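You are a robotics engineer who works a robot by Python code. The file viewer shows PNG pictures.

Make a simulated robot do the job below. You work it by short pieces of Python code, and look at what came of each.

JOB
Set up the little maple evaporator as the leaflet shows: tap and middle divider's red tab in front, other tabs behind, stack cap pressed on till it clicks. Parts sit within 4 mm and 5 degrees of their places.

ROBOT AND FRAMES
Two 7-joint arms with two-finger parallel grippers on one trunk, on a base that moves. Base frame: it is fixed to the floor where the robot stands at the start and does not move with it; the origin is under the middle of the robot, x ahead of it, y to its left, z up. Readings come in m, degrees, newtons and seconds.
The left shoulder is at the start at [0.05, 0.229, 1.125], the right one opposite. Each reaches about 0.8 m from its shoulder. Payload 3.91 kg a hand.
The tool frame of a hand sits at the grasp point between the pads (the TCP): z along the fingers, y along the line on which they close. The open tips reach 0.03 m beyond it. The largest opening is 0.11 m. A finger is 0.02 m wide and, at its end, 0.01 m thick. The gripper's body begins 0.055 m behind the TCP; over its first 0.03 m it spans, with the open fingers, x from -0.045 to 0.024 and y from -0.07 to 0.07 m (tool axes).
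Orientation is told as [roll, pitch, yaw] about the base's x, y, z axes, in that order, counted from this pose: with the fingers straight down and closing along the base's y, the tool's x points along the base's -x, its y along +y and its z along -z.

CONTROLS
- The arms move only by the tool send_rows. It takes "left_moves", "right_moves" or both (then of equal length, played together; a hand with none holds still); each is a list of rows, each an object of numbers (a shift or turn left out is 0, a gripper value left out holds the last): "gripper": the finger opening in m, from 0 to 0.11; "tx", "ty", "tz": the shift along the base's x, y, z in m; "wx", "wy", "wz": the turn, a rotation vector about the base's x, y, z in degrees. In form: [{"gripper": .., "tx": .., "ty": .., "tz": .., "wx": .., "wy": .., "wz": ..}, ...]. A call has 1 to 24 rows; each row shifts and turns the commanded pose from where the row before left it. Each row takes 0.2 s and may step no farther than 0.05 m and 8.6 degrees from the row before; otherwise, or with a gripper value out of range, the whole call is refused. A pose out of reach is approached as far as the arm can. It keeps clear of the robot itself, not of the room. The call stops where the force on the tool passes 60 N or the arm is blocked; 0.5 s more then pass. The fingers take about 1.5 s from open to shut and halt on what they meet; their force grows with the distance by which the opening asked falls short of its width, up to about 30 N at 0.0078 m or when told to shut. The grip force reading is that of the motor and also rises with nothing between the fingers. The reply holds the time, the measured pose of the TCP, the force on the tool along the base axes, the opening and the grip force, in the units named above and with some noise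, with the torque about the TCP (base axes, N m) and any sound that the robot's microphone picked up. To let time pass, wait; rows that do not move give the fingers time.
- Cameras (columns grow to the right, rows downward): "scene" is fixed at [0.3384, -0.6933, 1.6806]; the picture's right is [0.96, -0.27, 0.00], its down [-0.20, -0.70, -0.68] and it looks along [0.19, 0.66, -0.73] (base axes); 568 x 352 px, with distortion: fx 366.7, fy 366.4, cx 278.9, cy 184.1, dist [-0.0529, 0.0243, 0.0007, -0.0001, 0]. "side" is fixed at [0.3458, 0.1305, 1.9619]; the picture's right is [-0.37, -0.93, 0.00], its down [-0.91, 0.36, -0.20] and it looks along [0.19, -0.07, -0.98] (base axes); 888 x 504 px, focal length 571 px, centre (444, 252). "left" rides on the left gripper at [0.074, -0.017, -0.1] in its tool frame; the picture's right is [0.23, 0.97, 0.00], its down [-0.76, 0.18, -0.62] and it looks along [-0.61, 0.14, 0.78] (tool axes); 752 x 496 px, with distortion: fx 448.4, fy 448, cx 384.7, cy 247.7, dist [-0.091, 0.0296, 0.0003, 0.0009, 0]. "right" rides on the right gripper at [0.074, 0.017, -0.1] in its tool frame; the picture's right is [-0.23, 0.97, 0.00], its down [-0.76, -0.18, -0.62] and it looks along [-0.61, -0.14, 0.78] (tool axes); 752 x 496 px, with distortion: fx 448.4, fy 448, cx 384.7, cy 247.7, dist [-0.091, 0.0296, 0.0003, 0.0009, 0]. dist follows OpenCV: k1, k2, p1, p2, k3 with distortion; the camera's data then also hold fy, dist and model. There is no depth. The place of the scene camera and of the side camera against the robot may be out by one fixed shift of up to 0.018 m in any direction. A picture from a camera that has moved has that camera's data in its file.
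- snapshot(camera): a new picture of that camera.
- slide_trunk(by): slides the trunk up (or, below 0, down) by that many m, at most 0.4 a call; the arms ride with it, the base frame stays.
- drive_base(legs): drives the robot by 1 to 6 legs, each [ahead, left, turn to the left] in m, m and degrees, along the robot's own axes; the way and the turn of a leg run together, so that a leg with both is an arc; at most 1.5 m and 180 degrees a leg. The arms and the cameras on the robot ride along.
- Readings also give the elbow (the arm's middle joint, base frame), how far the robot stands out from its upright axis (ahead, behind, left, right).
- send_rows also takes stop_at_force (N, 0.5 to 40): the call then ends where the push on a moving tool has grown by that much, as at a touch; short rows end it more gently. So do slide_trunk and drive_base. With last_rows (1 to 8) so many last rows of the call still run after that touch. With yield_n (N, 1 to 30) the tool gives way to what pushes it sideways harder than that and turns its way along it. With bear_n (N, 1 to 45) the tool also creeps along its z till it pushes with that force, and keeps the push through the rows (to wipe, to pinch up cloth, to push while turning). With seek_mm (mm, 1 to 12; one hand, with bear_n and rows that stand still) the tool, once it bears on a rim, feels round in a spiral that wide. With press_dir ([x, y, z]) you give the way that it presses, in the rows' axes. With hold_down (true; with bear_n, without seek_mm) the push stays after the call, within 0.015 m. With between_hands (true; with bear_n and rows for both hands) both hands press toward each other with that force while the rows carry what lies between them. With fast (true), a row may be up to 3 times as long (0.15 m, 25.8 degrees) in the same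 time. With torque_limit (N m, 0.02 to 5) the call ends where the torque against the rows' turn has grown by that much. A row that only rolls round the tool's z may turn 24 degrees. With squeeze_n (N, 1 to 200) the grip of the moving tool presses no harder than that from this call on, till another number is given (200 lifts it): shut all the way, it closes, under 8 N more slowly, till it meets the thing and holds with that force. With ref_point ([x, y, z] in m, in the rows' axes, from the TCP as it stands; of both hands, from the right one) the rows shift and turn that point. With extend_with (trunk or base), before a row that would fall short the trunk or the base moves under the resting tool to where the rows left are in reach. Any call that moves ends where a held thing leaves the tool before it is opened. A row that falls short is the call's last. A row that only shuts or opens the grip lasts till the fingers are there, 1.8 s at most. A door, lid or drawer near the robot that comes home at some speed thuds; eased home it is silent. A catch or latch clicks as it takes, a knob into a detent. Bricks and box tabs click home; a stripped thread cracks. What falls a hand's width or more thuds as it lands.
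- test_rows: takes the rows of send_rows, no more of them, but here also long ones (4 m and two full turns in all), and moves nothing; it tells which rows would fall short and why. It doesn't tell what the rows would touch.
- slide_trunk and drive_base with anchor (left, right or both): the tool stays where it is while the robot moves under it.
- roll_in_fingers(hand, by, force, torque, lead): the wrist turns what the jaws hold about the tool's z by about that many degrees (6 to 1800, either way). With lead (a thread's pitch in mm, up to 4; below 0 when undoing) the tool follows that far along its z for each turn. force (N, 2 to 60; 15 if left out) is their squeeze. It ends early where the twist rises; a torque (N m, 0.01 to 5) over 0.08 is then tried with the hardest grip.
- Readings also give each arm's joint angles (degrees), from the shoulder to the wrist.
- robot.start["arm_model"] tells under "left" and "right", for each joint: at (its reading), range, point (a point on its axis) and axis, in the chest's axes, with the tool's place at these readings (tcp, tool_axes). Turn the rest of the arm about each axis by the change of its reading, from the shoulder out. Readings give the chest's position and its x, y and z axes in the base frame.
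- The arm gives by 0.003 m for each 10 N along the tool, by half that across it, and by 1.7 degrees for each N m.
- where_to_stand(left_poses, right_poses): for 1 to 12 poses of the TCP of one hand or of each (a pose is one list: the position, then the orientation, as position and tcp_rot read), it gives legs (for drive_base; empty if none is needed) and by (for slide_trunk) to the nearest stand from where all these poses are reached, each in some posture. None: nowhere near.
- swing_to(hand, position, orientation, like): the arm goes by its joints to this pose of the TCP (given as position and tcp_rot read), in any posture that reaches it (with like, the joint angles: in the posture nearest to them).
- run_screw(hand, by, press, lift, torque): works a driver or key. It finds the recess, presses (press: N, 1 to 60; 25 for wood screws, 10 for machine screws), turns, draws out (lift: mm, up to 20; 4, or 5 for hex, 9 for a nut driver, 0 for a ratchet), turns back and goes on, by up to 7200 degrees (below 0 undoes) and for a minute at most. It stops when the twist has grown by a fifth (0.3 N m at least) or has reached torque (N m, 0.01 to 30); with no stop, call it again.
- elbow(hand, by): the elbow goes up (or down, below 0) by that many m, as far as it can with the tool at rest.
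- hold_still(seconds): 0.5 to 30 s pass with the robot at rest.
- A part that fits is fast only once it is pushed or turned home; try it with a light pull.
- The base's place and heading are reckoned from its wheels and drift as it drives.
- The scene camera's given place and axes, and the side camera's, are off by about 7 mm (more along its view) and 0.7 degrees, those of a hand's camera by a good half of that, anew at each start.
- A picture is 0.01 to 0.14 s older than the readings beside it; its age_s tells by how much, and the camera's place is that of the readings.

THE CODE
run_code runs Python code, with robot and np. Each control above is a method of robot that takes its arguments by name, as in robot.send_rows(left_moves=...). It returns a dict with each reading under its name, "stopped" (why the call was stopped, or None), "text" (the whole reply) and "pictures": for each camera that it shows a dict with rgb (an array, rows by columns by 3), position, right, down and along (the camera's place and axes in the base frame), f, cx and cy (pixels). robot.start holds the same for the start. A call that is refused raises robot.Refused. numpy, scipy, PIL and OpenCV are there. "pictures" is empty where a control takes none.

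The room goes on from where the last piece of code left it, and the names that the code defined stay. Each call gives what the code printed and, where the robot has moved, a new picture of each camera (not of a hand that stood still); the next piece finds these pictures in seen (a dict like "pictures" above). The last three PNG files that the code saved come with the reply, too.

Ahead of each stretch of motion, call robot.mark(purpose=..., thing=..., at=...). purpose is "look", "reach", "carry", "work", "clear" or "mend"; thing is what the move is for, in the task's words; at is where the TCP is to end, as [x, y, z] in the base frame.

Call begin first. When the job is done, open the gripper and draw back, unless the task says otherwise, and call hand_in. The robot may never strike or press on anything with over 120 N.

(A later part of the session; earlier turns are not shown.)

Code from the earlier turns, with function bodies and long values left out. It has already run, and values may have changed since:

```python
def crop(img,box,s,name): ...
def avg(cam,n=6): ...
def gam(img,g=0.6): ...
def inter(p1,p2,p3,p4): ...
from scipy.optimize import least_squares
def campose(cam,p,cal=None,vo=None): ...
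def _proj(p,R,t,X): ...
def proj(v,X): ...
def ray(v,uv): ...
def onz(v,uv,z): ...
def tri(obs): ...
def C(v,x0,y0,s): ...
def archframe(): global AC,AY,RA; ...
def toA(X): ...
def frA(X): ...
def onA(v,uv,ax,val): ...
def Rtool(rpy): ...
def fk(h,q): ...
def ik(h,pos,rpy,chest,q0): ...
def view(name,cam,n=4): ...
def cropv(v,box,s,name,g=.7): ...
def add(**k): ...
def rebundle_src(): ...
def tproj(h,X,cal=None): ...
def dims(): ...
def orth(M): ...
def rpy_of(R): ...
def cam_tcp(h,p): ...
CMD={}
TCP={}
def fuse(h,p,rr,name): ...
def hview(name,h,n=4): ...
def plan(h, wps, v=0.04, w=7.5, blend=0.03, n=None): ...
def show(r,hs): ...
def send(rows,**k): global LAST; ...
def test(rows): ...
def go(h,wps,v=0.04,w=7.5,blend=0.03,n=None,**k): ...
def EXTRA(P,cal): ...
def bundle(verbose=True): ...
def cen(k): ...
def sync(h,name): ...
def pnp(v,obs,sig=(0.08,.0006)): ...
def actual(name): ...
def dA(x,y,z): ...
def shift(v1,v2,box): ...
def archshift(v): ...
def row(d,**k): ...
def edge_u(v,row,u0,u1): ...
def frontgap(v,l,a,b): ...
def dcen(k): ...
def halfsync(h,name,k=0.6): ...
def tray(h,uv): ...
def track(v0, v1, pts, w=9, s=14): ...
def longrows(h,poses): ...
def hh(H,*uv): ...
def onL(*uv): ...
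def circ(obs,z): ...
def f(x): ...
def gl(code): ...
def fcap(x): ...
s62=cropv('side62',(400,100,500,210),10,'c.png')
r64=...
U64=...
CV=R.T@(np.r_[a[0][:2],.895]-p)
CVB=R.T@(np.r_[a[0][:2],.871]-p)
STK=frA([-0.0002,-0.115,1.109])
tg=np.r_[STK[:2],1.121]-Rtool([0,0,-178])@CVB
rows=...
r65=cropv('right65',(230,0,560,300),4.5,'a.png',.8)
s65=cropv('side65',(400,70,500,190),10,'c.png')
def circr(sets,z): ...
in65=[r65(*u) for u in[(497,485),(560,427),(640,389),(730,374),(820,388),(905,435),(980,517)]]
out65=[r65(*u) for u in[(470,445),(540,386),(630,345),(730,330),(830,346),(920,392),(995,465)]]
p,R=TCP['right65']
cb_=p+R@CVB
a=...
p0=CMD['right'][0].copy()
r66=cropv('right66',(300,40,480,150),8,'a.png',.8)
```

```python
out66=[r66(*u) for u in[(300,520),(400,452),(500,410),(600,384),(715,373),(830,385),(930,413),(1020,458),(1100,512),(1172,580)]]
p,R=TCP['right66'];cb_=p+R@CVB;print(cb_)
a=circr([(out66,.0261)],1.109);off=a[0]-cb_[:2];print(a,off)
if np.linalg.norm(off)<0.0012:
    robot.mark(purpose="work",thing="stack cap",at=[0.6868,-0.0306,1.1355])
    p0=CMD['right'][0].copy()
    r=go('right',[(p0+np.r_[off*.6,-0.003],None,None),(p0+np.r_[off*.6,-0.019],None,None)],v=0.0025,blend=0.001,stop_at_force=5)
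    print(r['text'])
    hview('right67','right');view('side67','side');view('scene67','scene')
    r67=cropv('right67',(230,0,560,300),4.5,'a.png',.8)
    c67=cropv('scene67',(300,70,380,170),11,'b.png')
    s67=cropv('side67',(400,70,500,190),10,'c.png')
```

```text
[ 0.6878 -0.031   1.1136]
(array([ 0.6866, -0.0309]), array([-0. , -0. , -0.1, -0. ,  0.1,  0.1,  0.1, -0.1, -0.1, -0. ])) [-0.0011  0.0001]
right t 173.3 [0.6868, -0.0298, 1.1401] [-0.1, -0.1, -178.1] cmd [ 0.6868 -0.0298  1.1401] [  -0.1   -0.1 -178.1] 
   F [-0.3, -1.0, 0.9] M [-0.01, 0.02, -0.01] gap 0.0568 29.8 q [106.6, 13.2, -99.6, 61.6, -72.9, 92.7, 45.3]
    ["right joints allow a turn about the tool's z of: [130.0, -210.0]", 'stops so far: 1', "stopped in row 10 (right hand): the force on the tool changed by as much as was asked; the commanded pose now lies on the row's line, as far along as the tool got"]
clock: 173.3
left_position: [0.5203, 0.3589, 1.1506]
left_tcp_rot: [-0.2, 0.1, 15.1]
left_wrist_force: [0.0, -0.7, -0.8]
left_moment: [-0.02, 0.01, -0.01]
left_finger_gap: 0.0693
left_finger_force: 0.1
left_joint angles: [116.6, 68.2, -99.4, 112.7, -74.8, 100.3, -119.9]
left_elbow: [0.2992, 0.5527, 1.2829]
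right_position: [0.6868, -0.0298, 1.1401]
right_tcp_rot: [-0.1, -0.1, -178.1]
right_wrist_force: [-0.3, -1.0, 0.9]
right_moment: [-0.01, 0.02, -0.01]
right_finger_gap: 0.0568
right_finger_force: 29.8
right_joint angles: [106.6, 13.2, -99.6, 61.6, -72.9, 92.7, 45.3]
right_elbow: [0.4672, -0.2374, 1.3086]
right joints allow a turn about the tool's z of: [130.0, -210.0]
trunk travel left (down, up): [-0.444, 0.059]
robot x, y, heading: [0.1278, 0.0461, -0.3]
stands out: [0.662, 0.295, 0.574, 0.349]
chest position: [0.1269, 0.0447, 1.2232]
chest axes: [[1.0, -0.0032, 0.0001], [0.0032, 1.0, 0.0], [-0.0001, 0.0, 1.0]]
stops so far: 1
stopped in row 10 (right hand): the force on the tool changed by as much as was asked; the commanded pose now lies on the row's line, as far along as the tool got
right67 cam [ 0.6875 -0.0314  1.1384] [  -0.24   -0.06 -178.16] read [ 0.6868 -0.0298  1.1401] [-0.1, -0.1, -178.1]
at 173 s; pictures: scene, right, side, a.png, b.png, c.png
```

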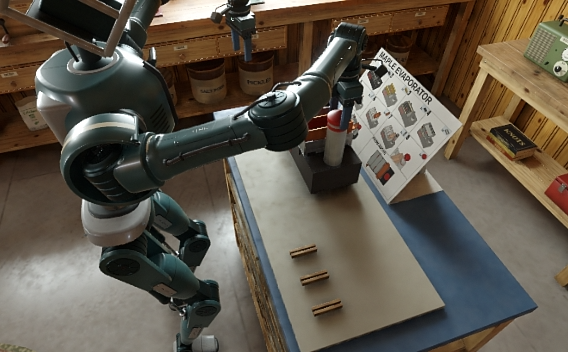

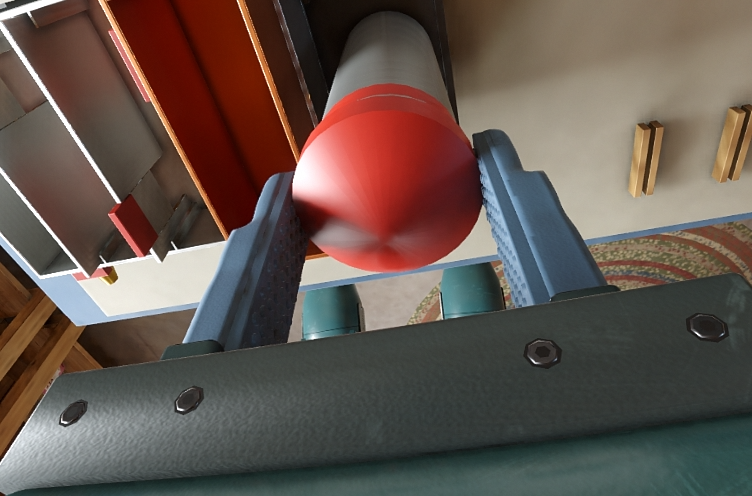

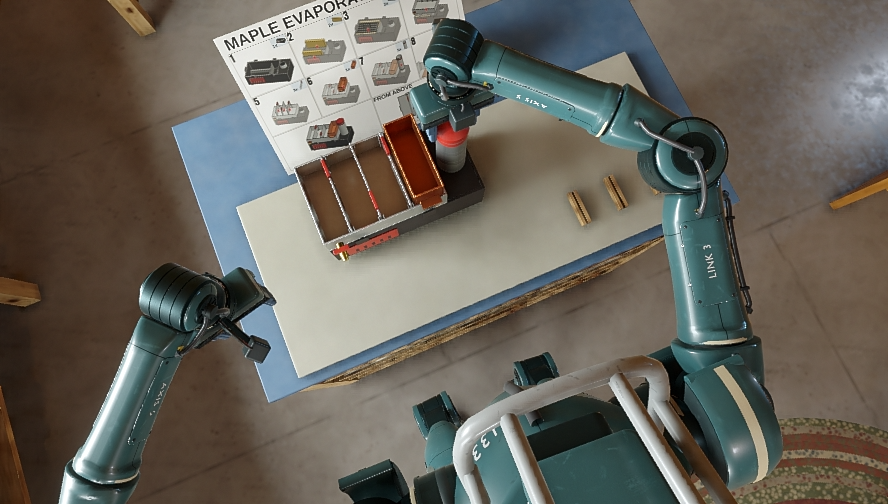

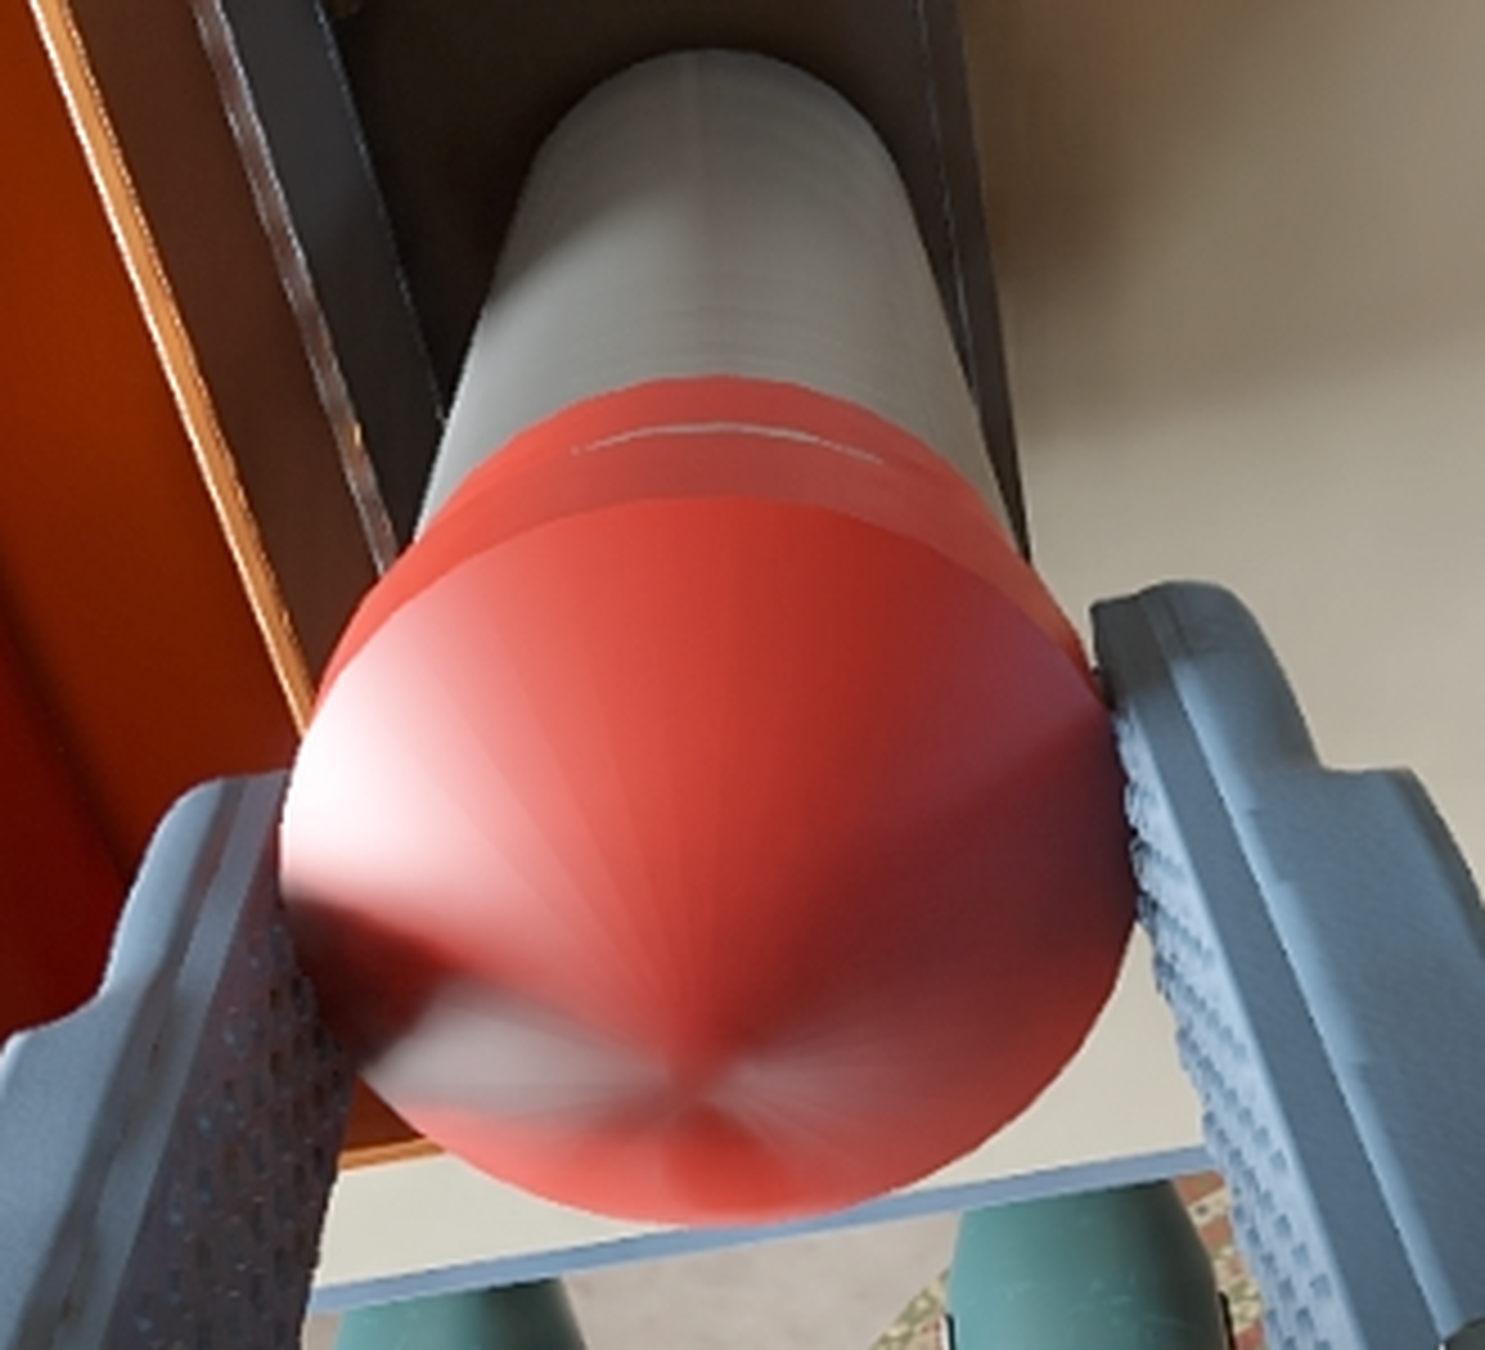

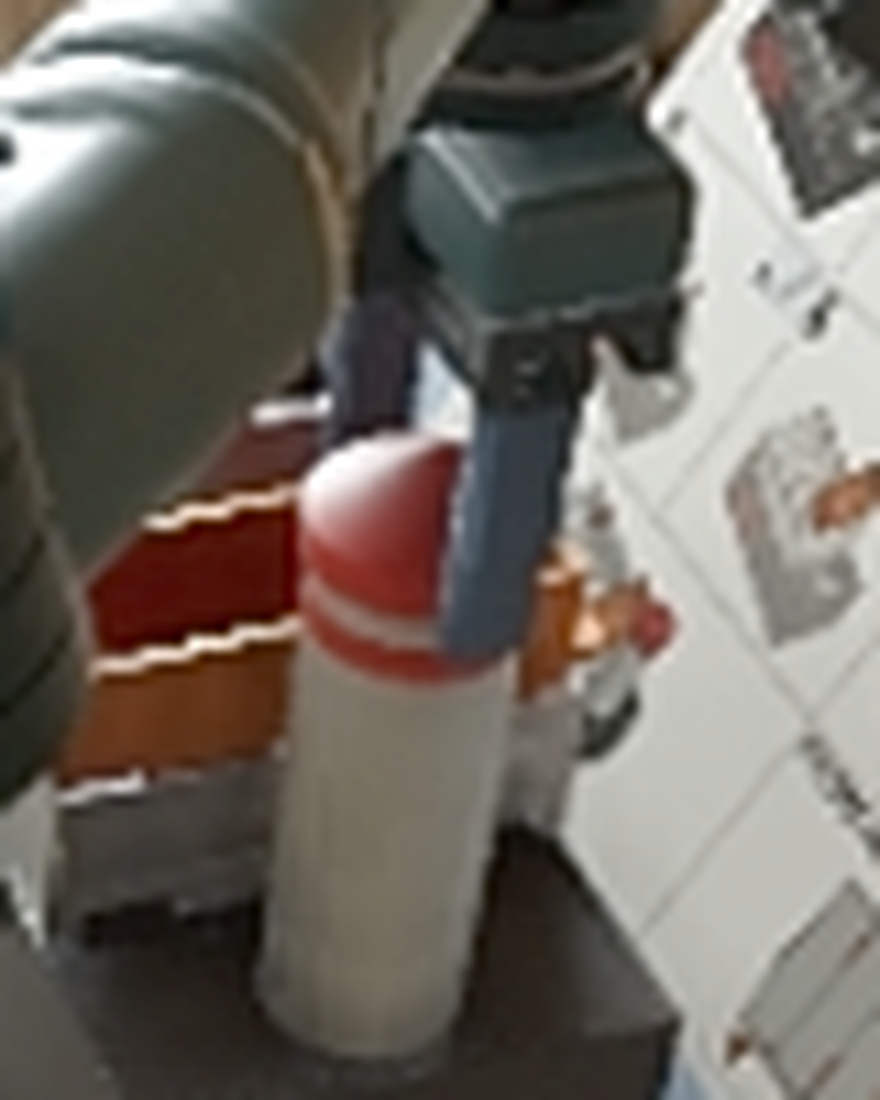

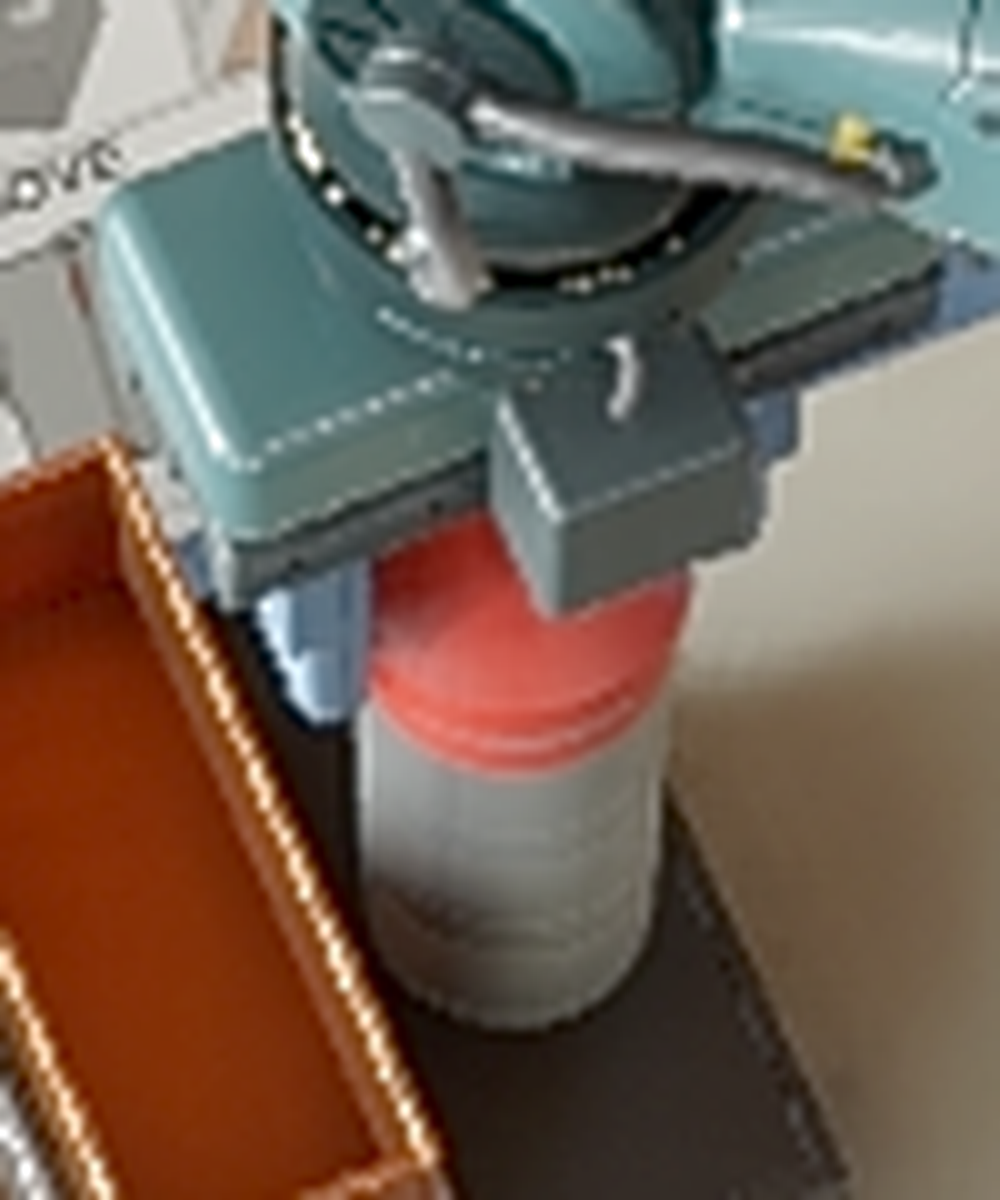

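```python
r=send({'right':[{'tz':-0.0012}]*10},stop_at_force=24)
print(r['text'])
hview('right68','right');view('side68','side');view('scene68','scene')
r68=cropv('right68',(230,0,560,300),4.5,'a.png',.8)
c68=cropv('scene68',(300,70,380,170),11,'b.png')
s68=cropv('side68',(400,70,500,190),10,'c.png')
```

```text
right t 175.5 [0.6881, -0.0303, 1.1372] [-0.3, 0.2, -178.0] cmd [ 0.6868 -0.0298  1.1281] [  -0.1   -0.1 -178.1] 
   F [-1.0, -0.7, 17.3] M [-0.11, 0.13, 0.04] gap 0.0568 29.6 q [106.4, 13.3, -99.6, 61.7, -73.2, 92.4, 45.2]
    ["right joints allow a turn about the tool's z of: [130.0, -210.0]", 'heard: snap', 'stops so far: 1']
clock: 175.5
left_position: [0.5184, 0.3582, 1.1504]
left_tcp_rot: [-0.2, 0.0, 15.0]
left_wrist_force: [-0.4, -0.5, -0.6]
left_moment: [0.03, 0.01, -0.01]
left_finger_gap: 0.0693
left_finger_force: 0.0
left_joint angles: [116.5, 68.3, -99.4, 112.7, -74.9, 100.3, -119.9]
left_elbow: [0.2992, 0.5527, 1.2829]
right_position: [0.6881, -0.0303, 1.1372]
right_tcp_rot: [-0.3, 0.2, -178.0]
right_wrist_force: [-1.0, -0.7, 17.3]
right_moment: [-0.11, 0.13, 0.04]
right_finger_gap: 0.0568
right_finger_force: 29.6
right_joint angles: [106.4, 13.3, -99.6, 61.7, -73.2, 92.4, 45.2]
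right_elbow: [0.4709, -0.2386, 1.3078]
right joints allow a turn about the tool's z of: [130.0, -210.0]
trunk travel left (down, up): [-0.444, 0.059]
robot x, y, heading: [0.1278, 0.0461, -0.3]
stands out: [0.661, 0.295, 0.575, 0.349]
chest position: [0.1251, 0.0445, 1.225]
chest axes: [[1.0, -0.0033, 0.0017], [0.0033, 1.0, -0.0002], [-0.0017, 0.0002, 1.0]]
heard: snap
stops so far: 1
right68 cam [ 0.6876 -0.0316  1.1373] [  -0.18    0.25 -177.99] read [ 0.6881 -0.0303  1.1372] [-0.3, 0.2, -178.0]
at 176 s; pictures: scene, side, a.png, b.png, c.png
```

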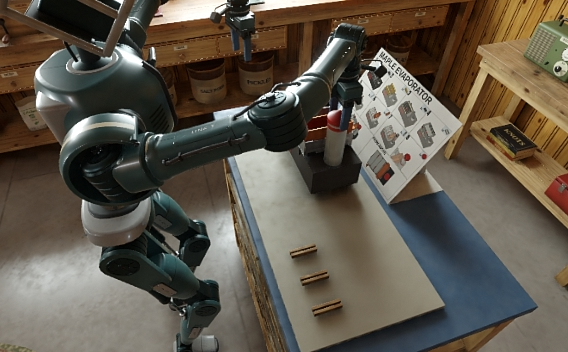

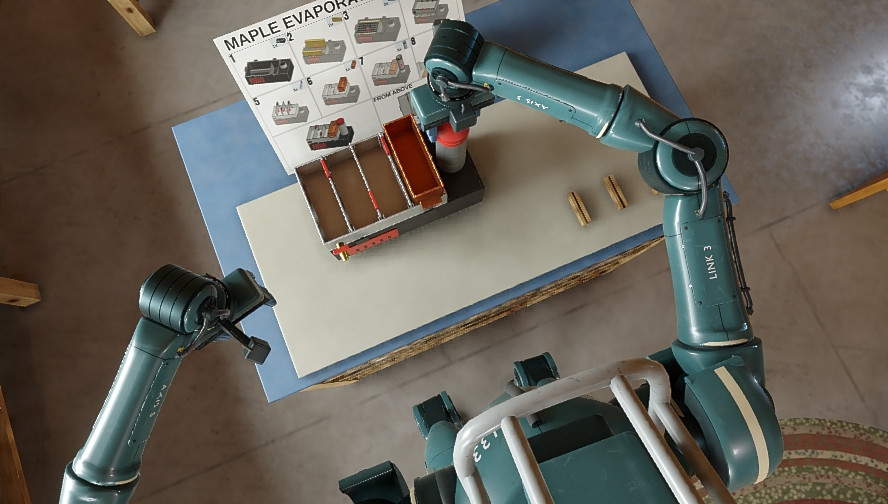

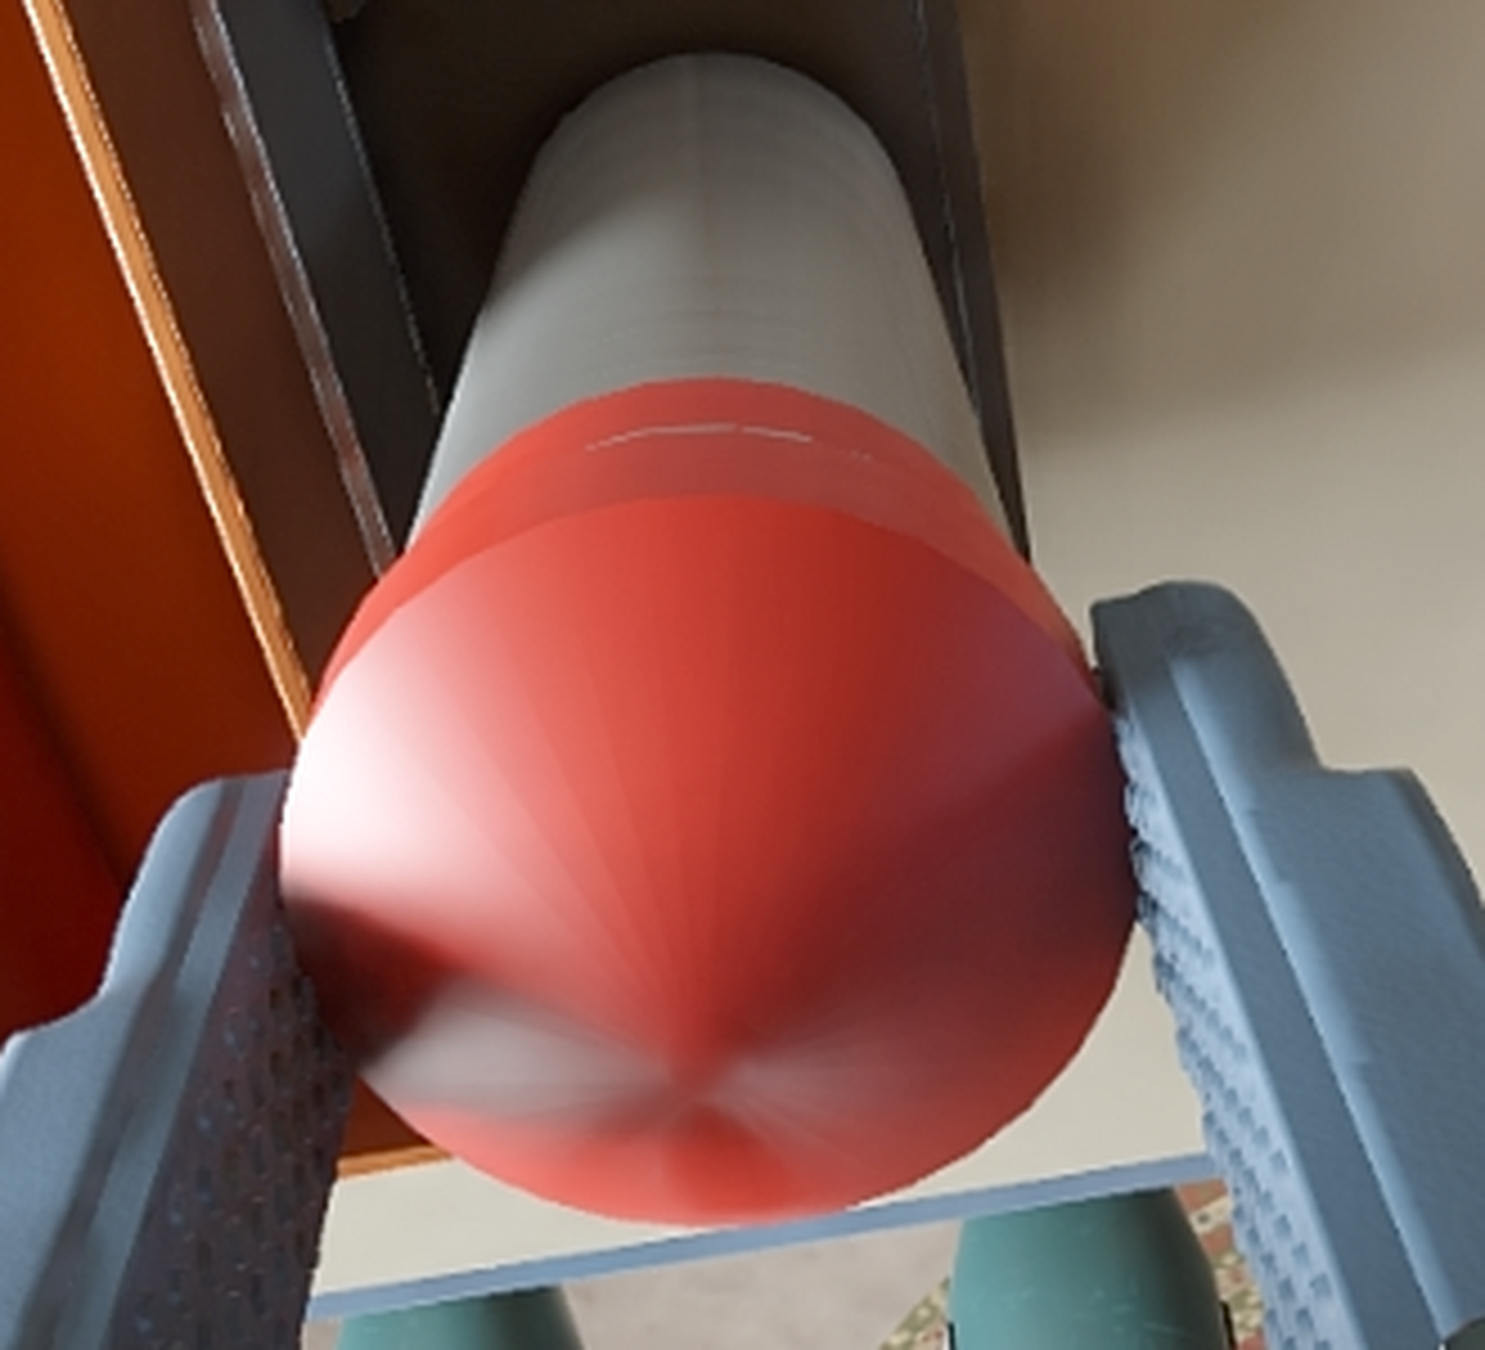

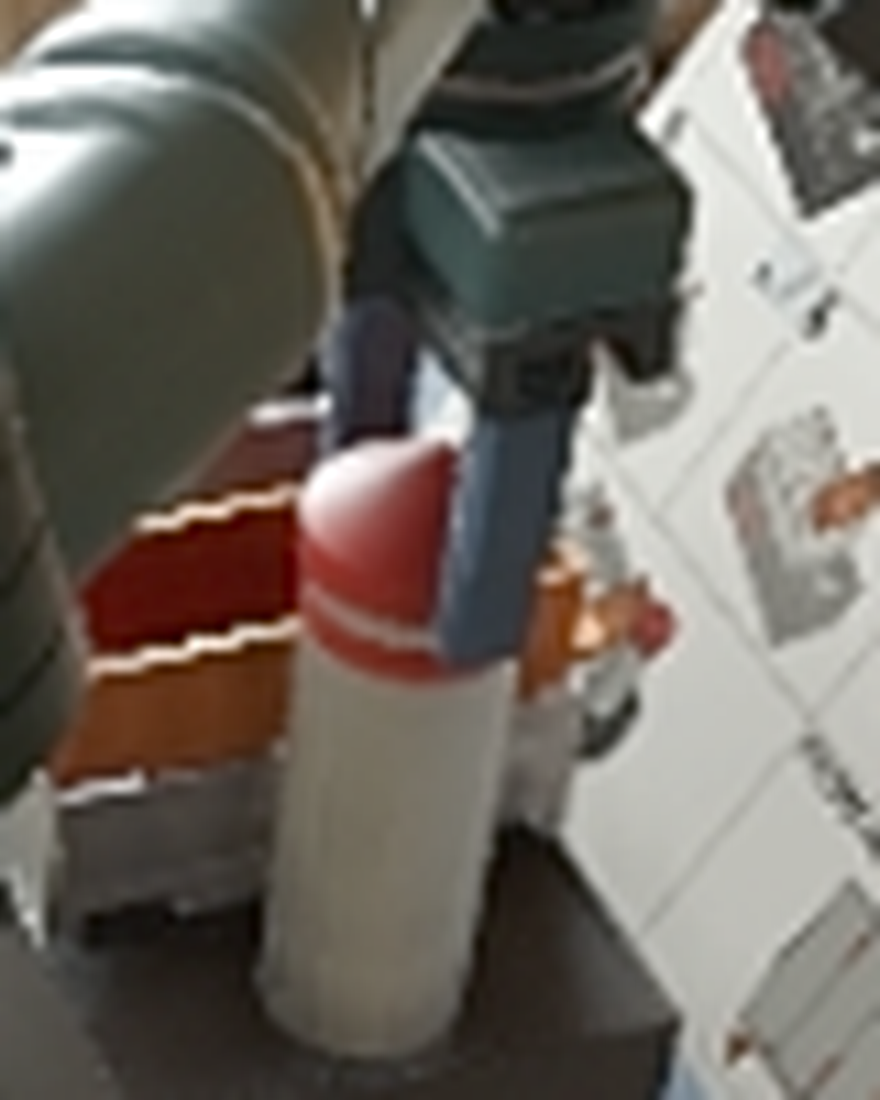

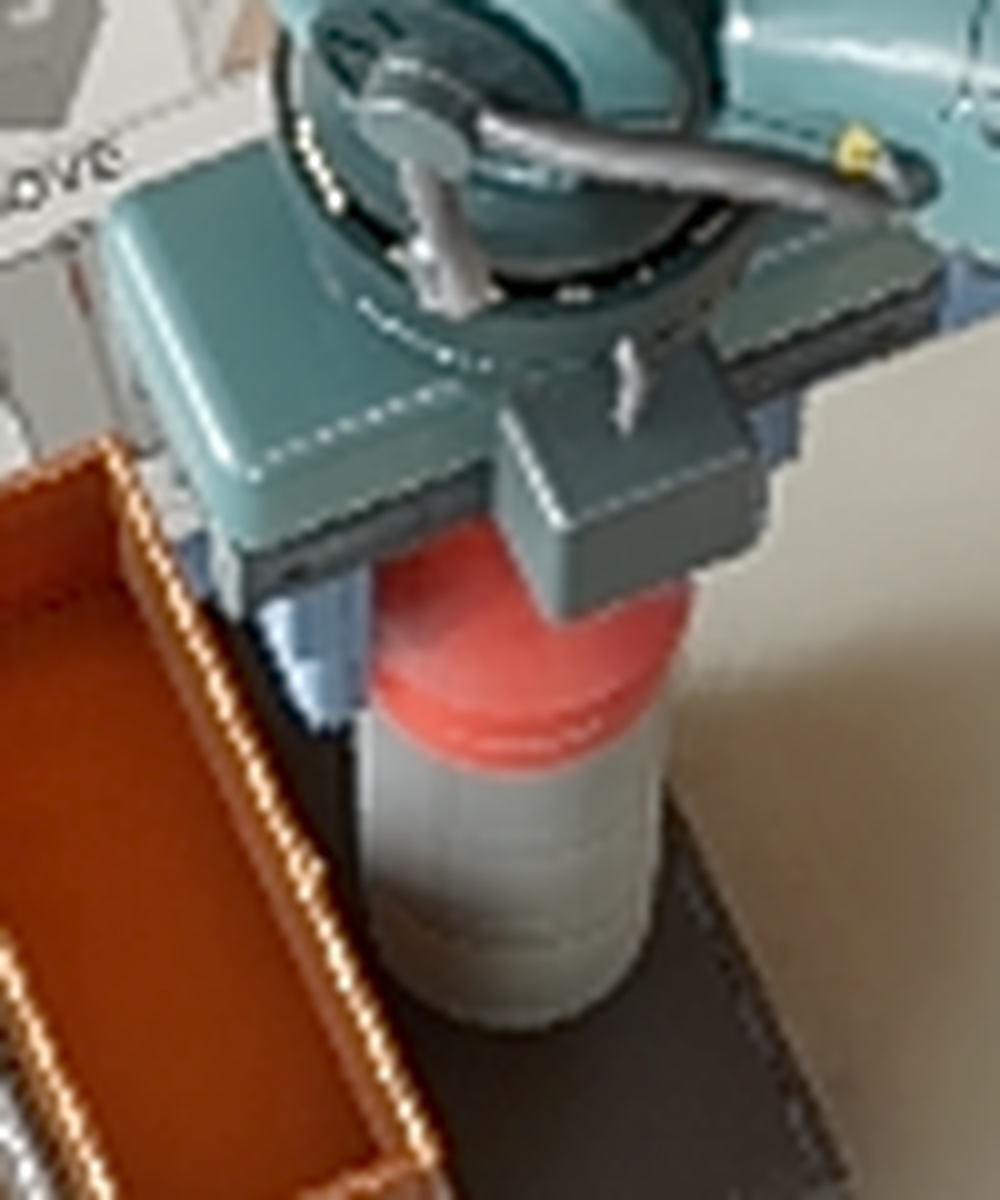

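```python
robot.mark(purpose="work",thing="stack cap",at=[0.6875,-0.0306,1.139])
r=send({'right':[{'tz':0.003}]*3+[{'tz':0.002},{'tz':0.0012},{},{},{},{}]})
print(r['text'][-420:])
hview('right69','right');view('scene69','scene')
r69=cropv('right69',(230,0,560,300),4.5,'a.png',.8)
c69=cropv('scene69',(300,70,380,170),11,'b.png')
```

```text
right t 177.4 [0.6872, -0.0308, 1.1392] [-0.3, -0.1, -178.1] cmd [ 0.6868 -0.0298  1.1403] [  -0.1   -0.1 -178.1] 
   F [-0.5, 0.5, -2.6] M [-0.02, 0.0, 0.01] gap 0.0568 29.8 q [106.6, 13.2, -99.5, 61.3, -73.0, 92.8, 45.0]
    ['left_mean force: [0.21, -0.13, -0.24]', 'right_mean force: [-0.09, 0.12, -1.84]', "right joints allow a turn about the tool's z of: [130.0, -210.0]", 'stops so far: 1']
gles: [106.6, 13.2, -99.5, 61.3, -73.0, 92.8, 45.0]
right_elbow: [0.469, -0.2365, 1.3078]
right joints allow a turn about the tool's z of: [130.0, -210.0]
trunk travel left (down, up): [-0.444, 0.059]
robot x, y, heading: [0.1278, 0.0461, -0.3]
stands out: [0.663, 0.295, 0.574, 0.349]
chest position: [0.1274, 0.0452, 1.2238]
chest axes: [[1.0, -0.0032, -0.0002], [0.0032, 1.0, 0.0], [0.0002, 0.0, 1.0]]
stops so far: 1
right69 cam [ 0.689  -0.0323  1.1378] [  -0.23    0.09 -178.03] read [ 0.6872 -0.0308  1.1392] [-0.3, -0.1, -178.1]
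at 177 s; pictures: scene, side, a.png, b.png
```

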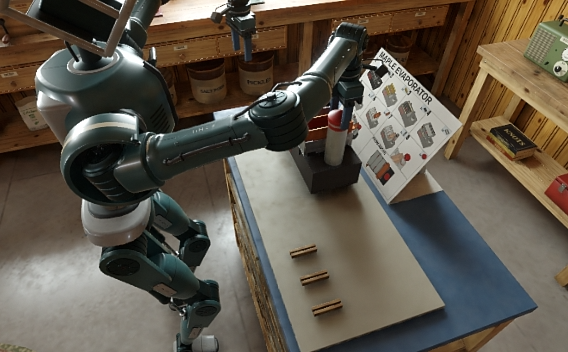

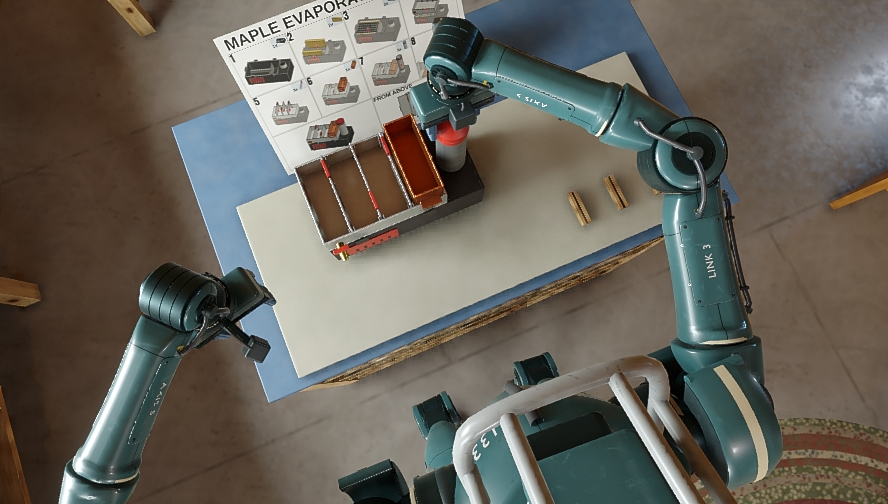

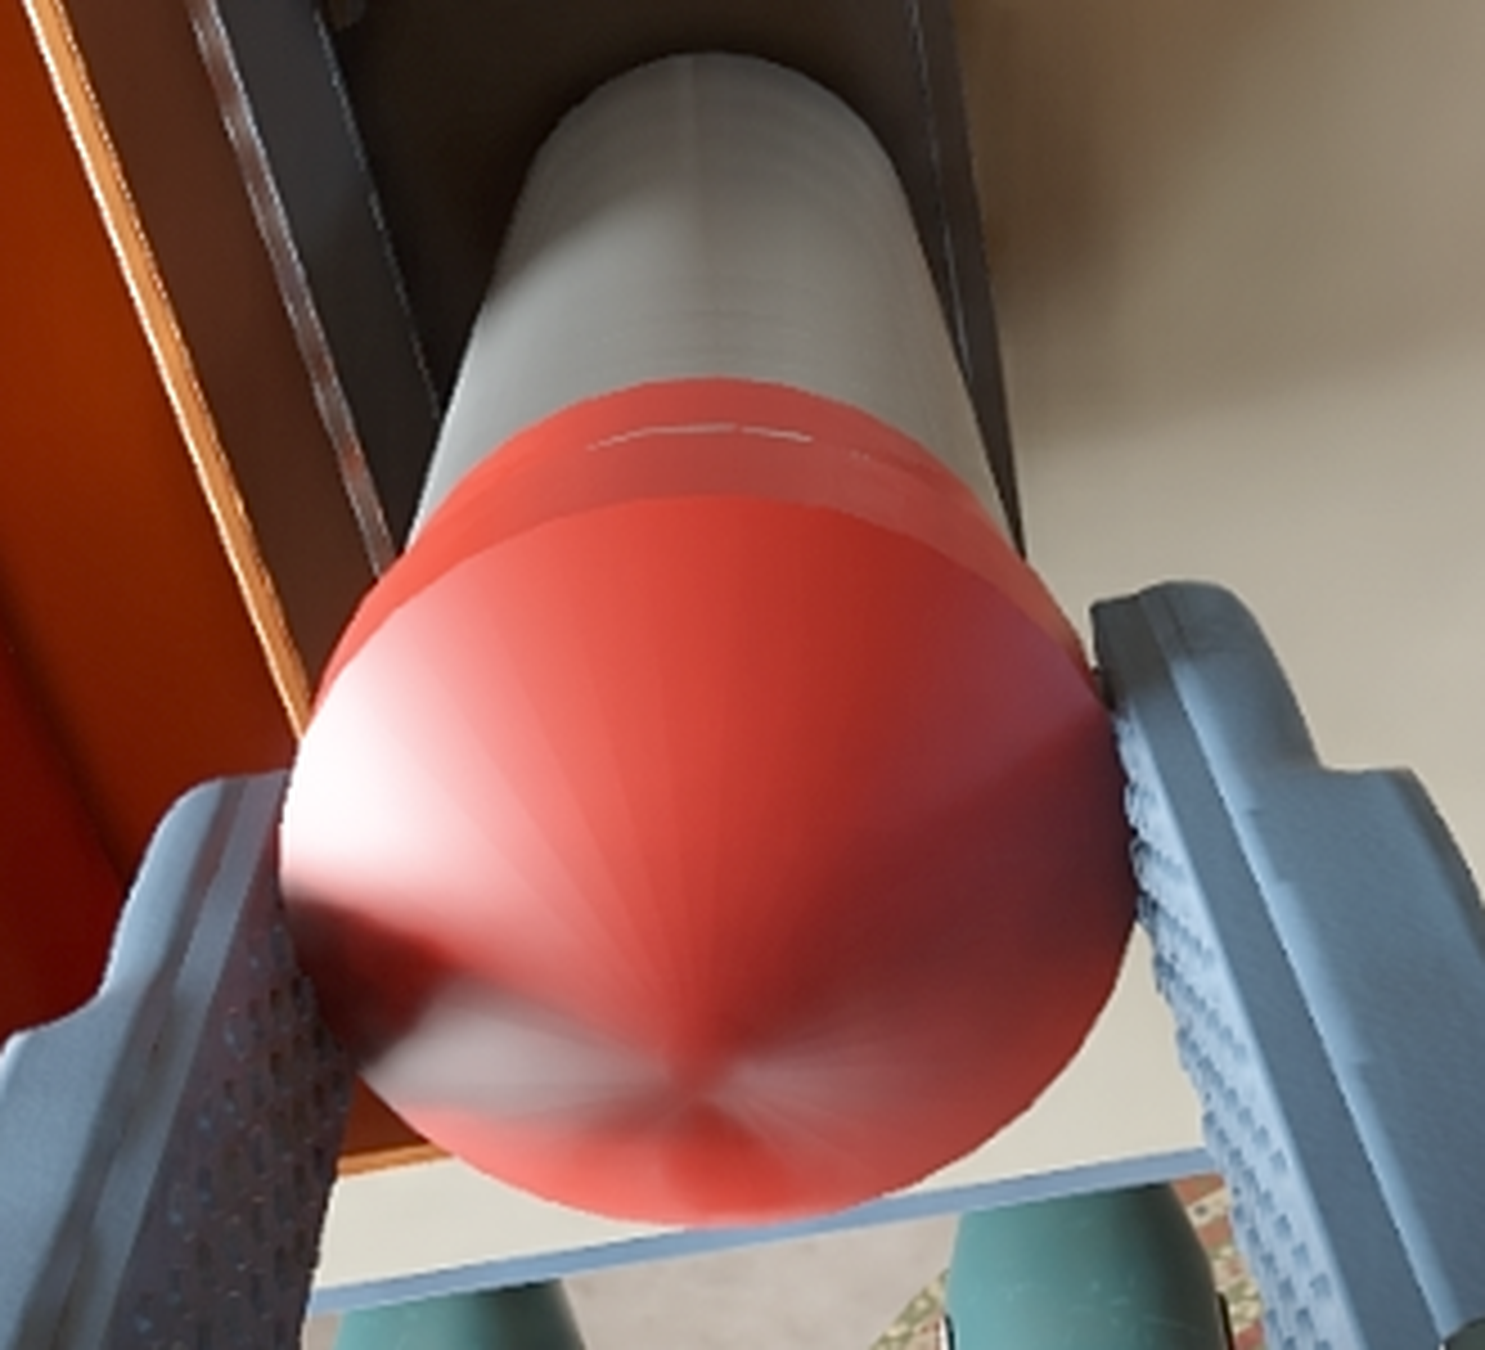

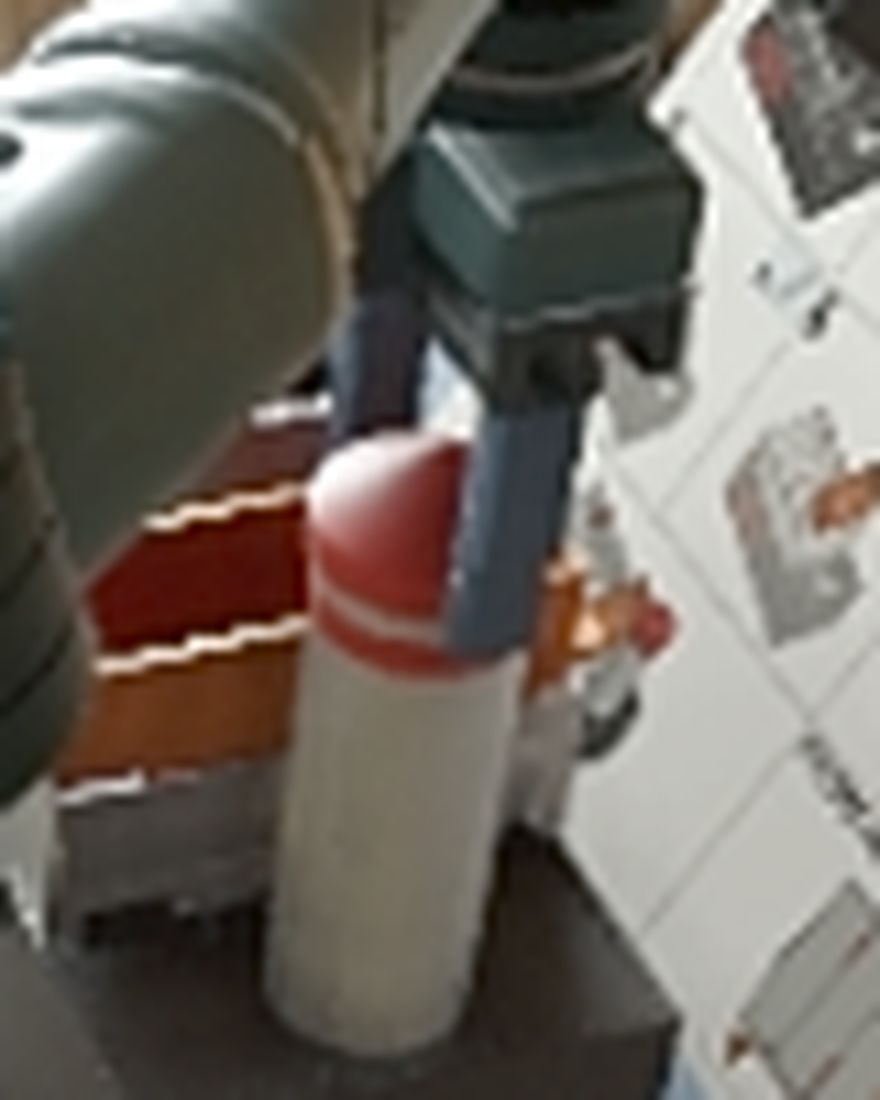

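```python
robot.mark(purpose="clear",thing="stack cap",at=[0.53,-0.30,1.19])
r=send({'right':[{'tz':-0.0016,'tx':-0.0004},{'tz':-0.0012}]})
send({'right':[{'gripper':0.08}]})
p0=CMD['right'][0].copy()
rows=plan('right',[(p0+[0,0,0.075],None,None),([0.53,-0.30,1.19],None,None)],v=0.04,blend=0.02)
print(test({'right':rows})['text'])
send({'right':rows})
view('side70','side');view('scene70','scene')
s70=cropv('side70',(270,70,510,270),6.5,'a.png')
c70=cropv('scene70',(265,80,380,200),10,'b.png')
cropv('side0',(160,0,760,420),2.2,'c.png',.9)
```

```text
right t 178.1 [0.6872, -0.0295, 1.1378] [-0.4, 0.0, -178.1] cmd [ 0.6864 -0.0298  1.1375] [  -0.1   -0.1 -178.1] 
   F [-0.5, -0.5, 1.0] M [0.02, -0.01, 0.01] gap 0.0568 30.1 q [106.4, 13.3, -99.5, 61.5, -73.1, 92.6, 45.2]
    ["right joints allow a turn about the tool's z of: [130.0, -210.0]", 'stops so far: 1']
right t 178.6 [0.6879, -0.0296, 1.1363] [0.0, -0.1, -178.1] cmd [ 0.6864 -0.0298  1.1375] [  -0.1   -0.1 -178.1] 
   F [0.4, -0.6, 0.2] M [0.0, 0.0, 0.0] gap 0.0804 0.0 q [106.3, 13.2, -99.7, 61.6, -73.2, 92.6, 45.3]
    ['left_mean force: [0.06, 0.09, 0.03]', 'right_mean force: [-0.2, 0.21, 1.03]', "right joints allow a turn about the tool's z of: [130.0, -210.0]", 'stops so far: 1']
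every row is in reach
right t 181.4 [0.5312, -0.2987, 1.1895] [-0.1, 0.0, -178.0] cmd [ 0.53 -0.3   1.19] [  -0.1   -0.1 -178.1] 
   F [0.1, 0.3, 0.1] M [0.02, -0.03, -0.02] gap 0.0804 0.0 q [119.0, 67.3, -96.7, 104.6, -73.8, 106.5, 36.9]
    ["right joints allow a turn about the tool's z of: [130.0, -210.0]", 'stops so far: 1']
at 181 s; pictures: scene, right, side, a.png, b.png, c.png
```

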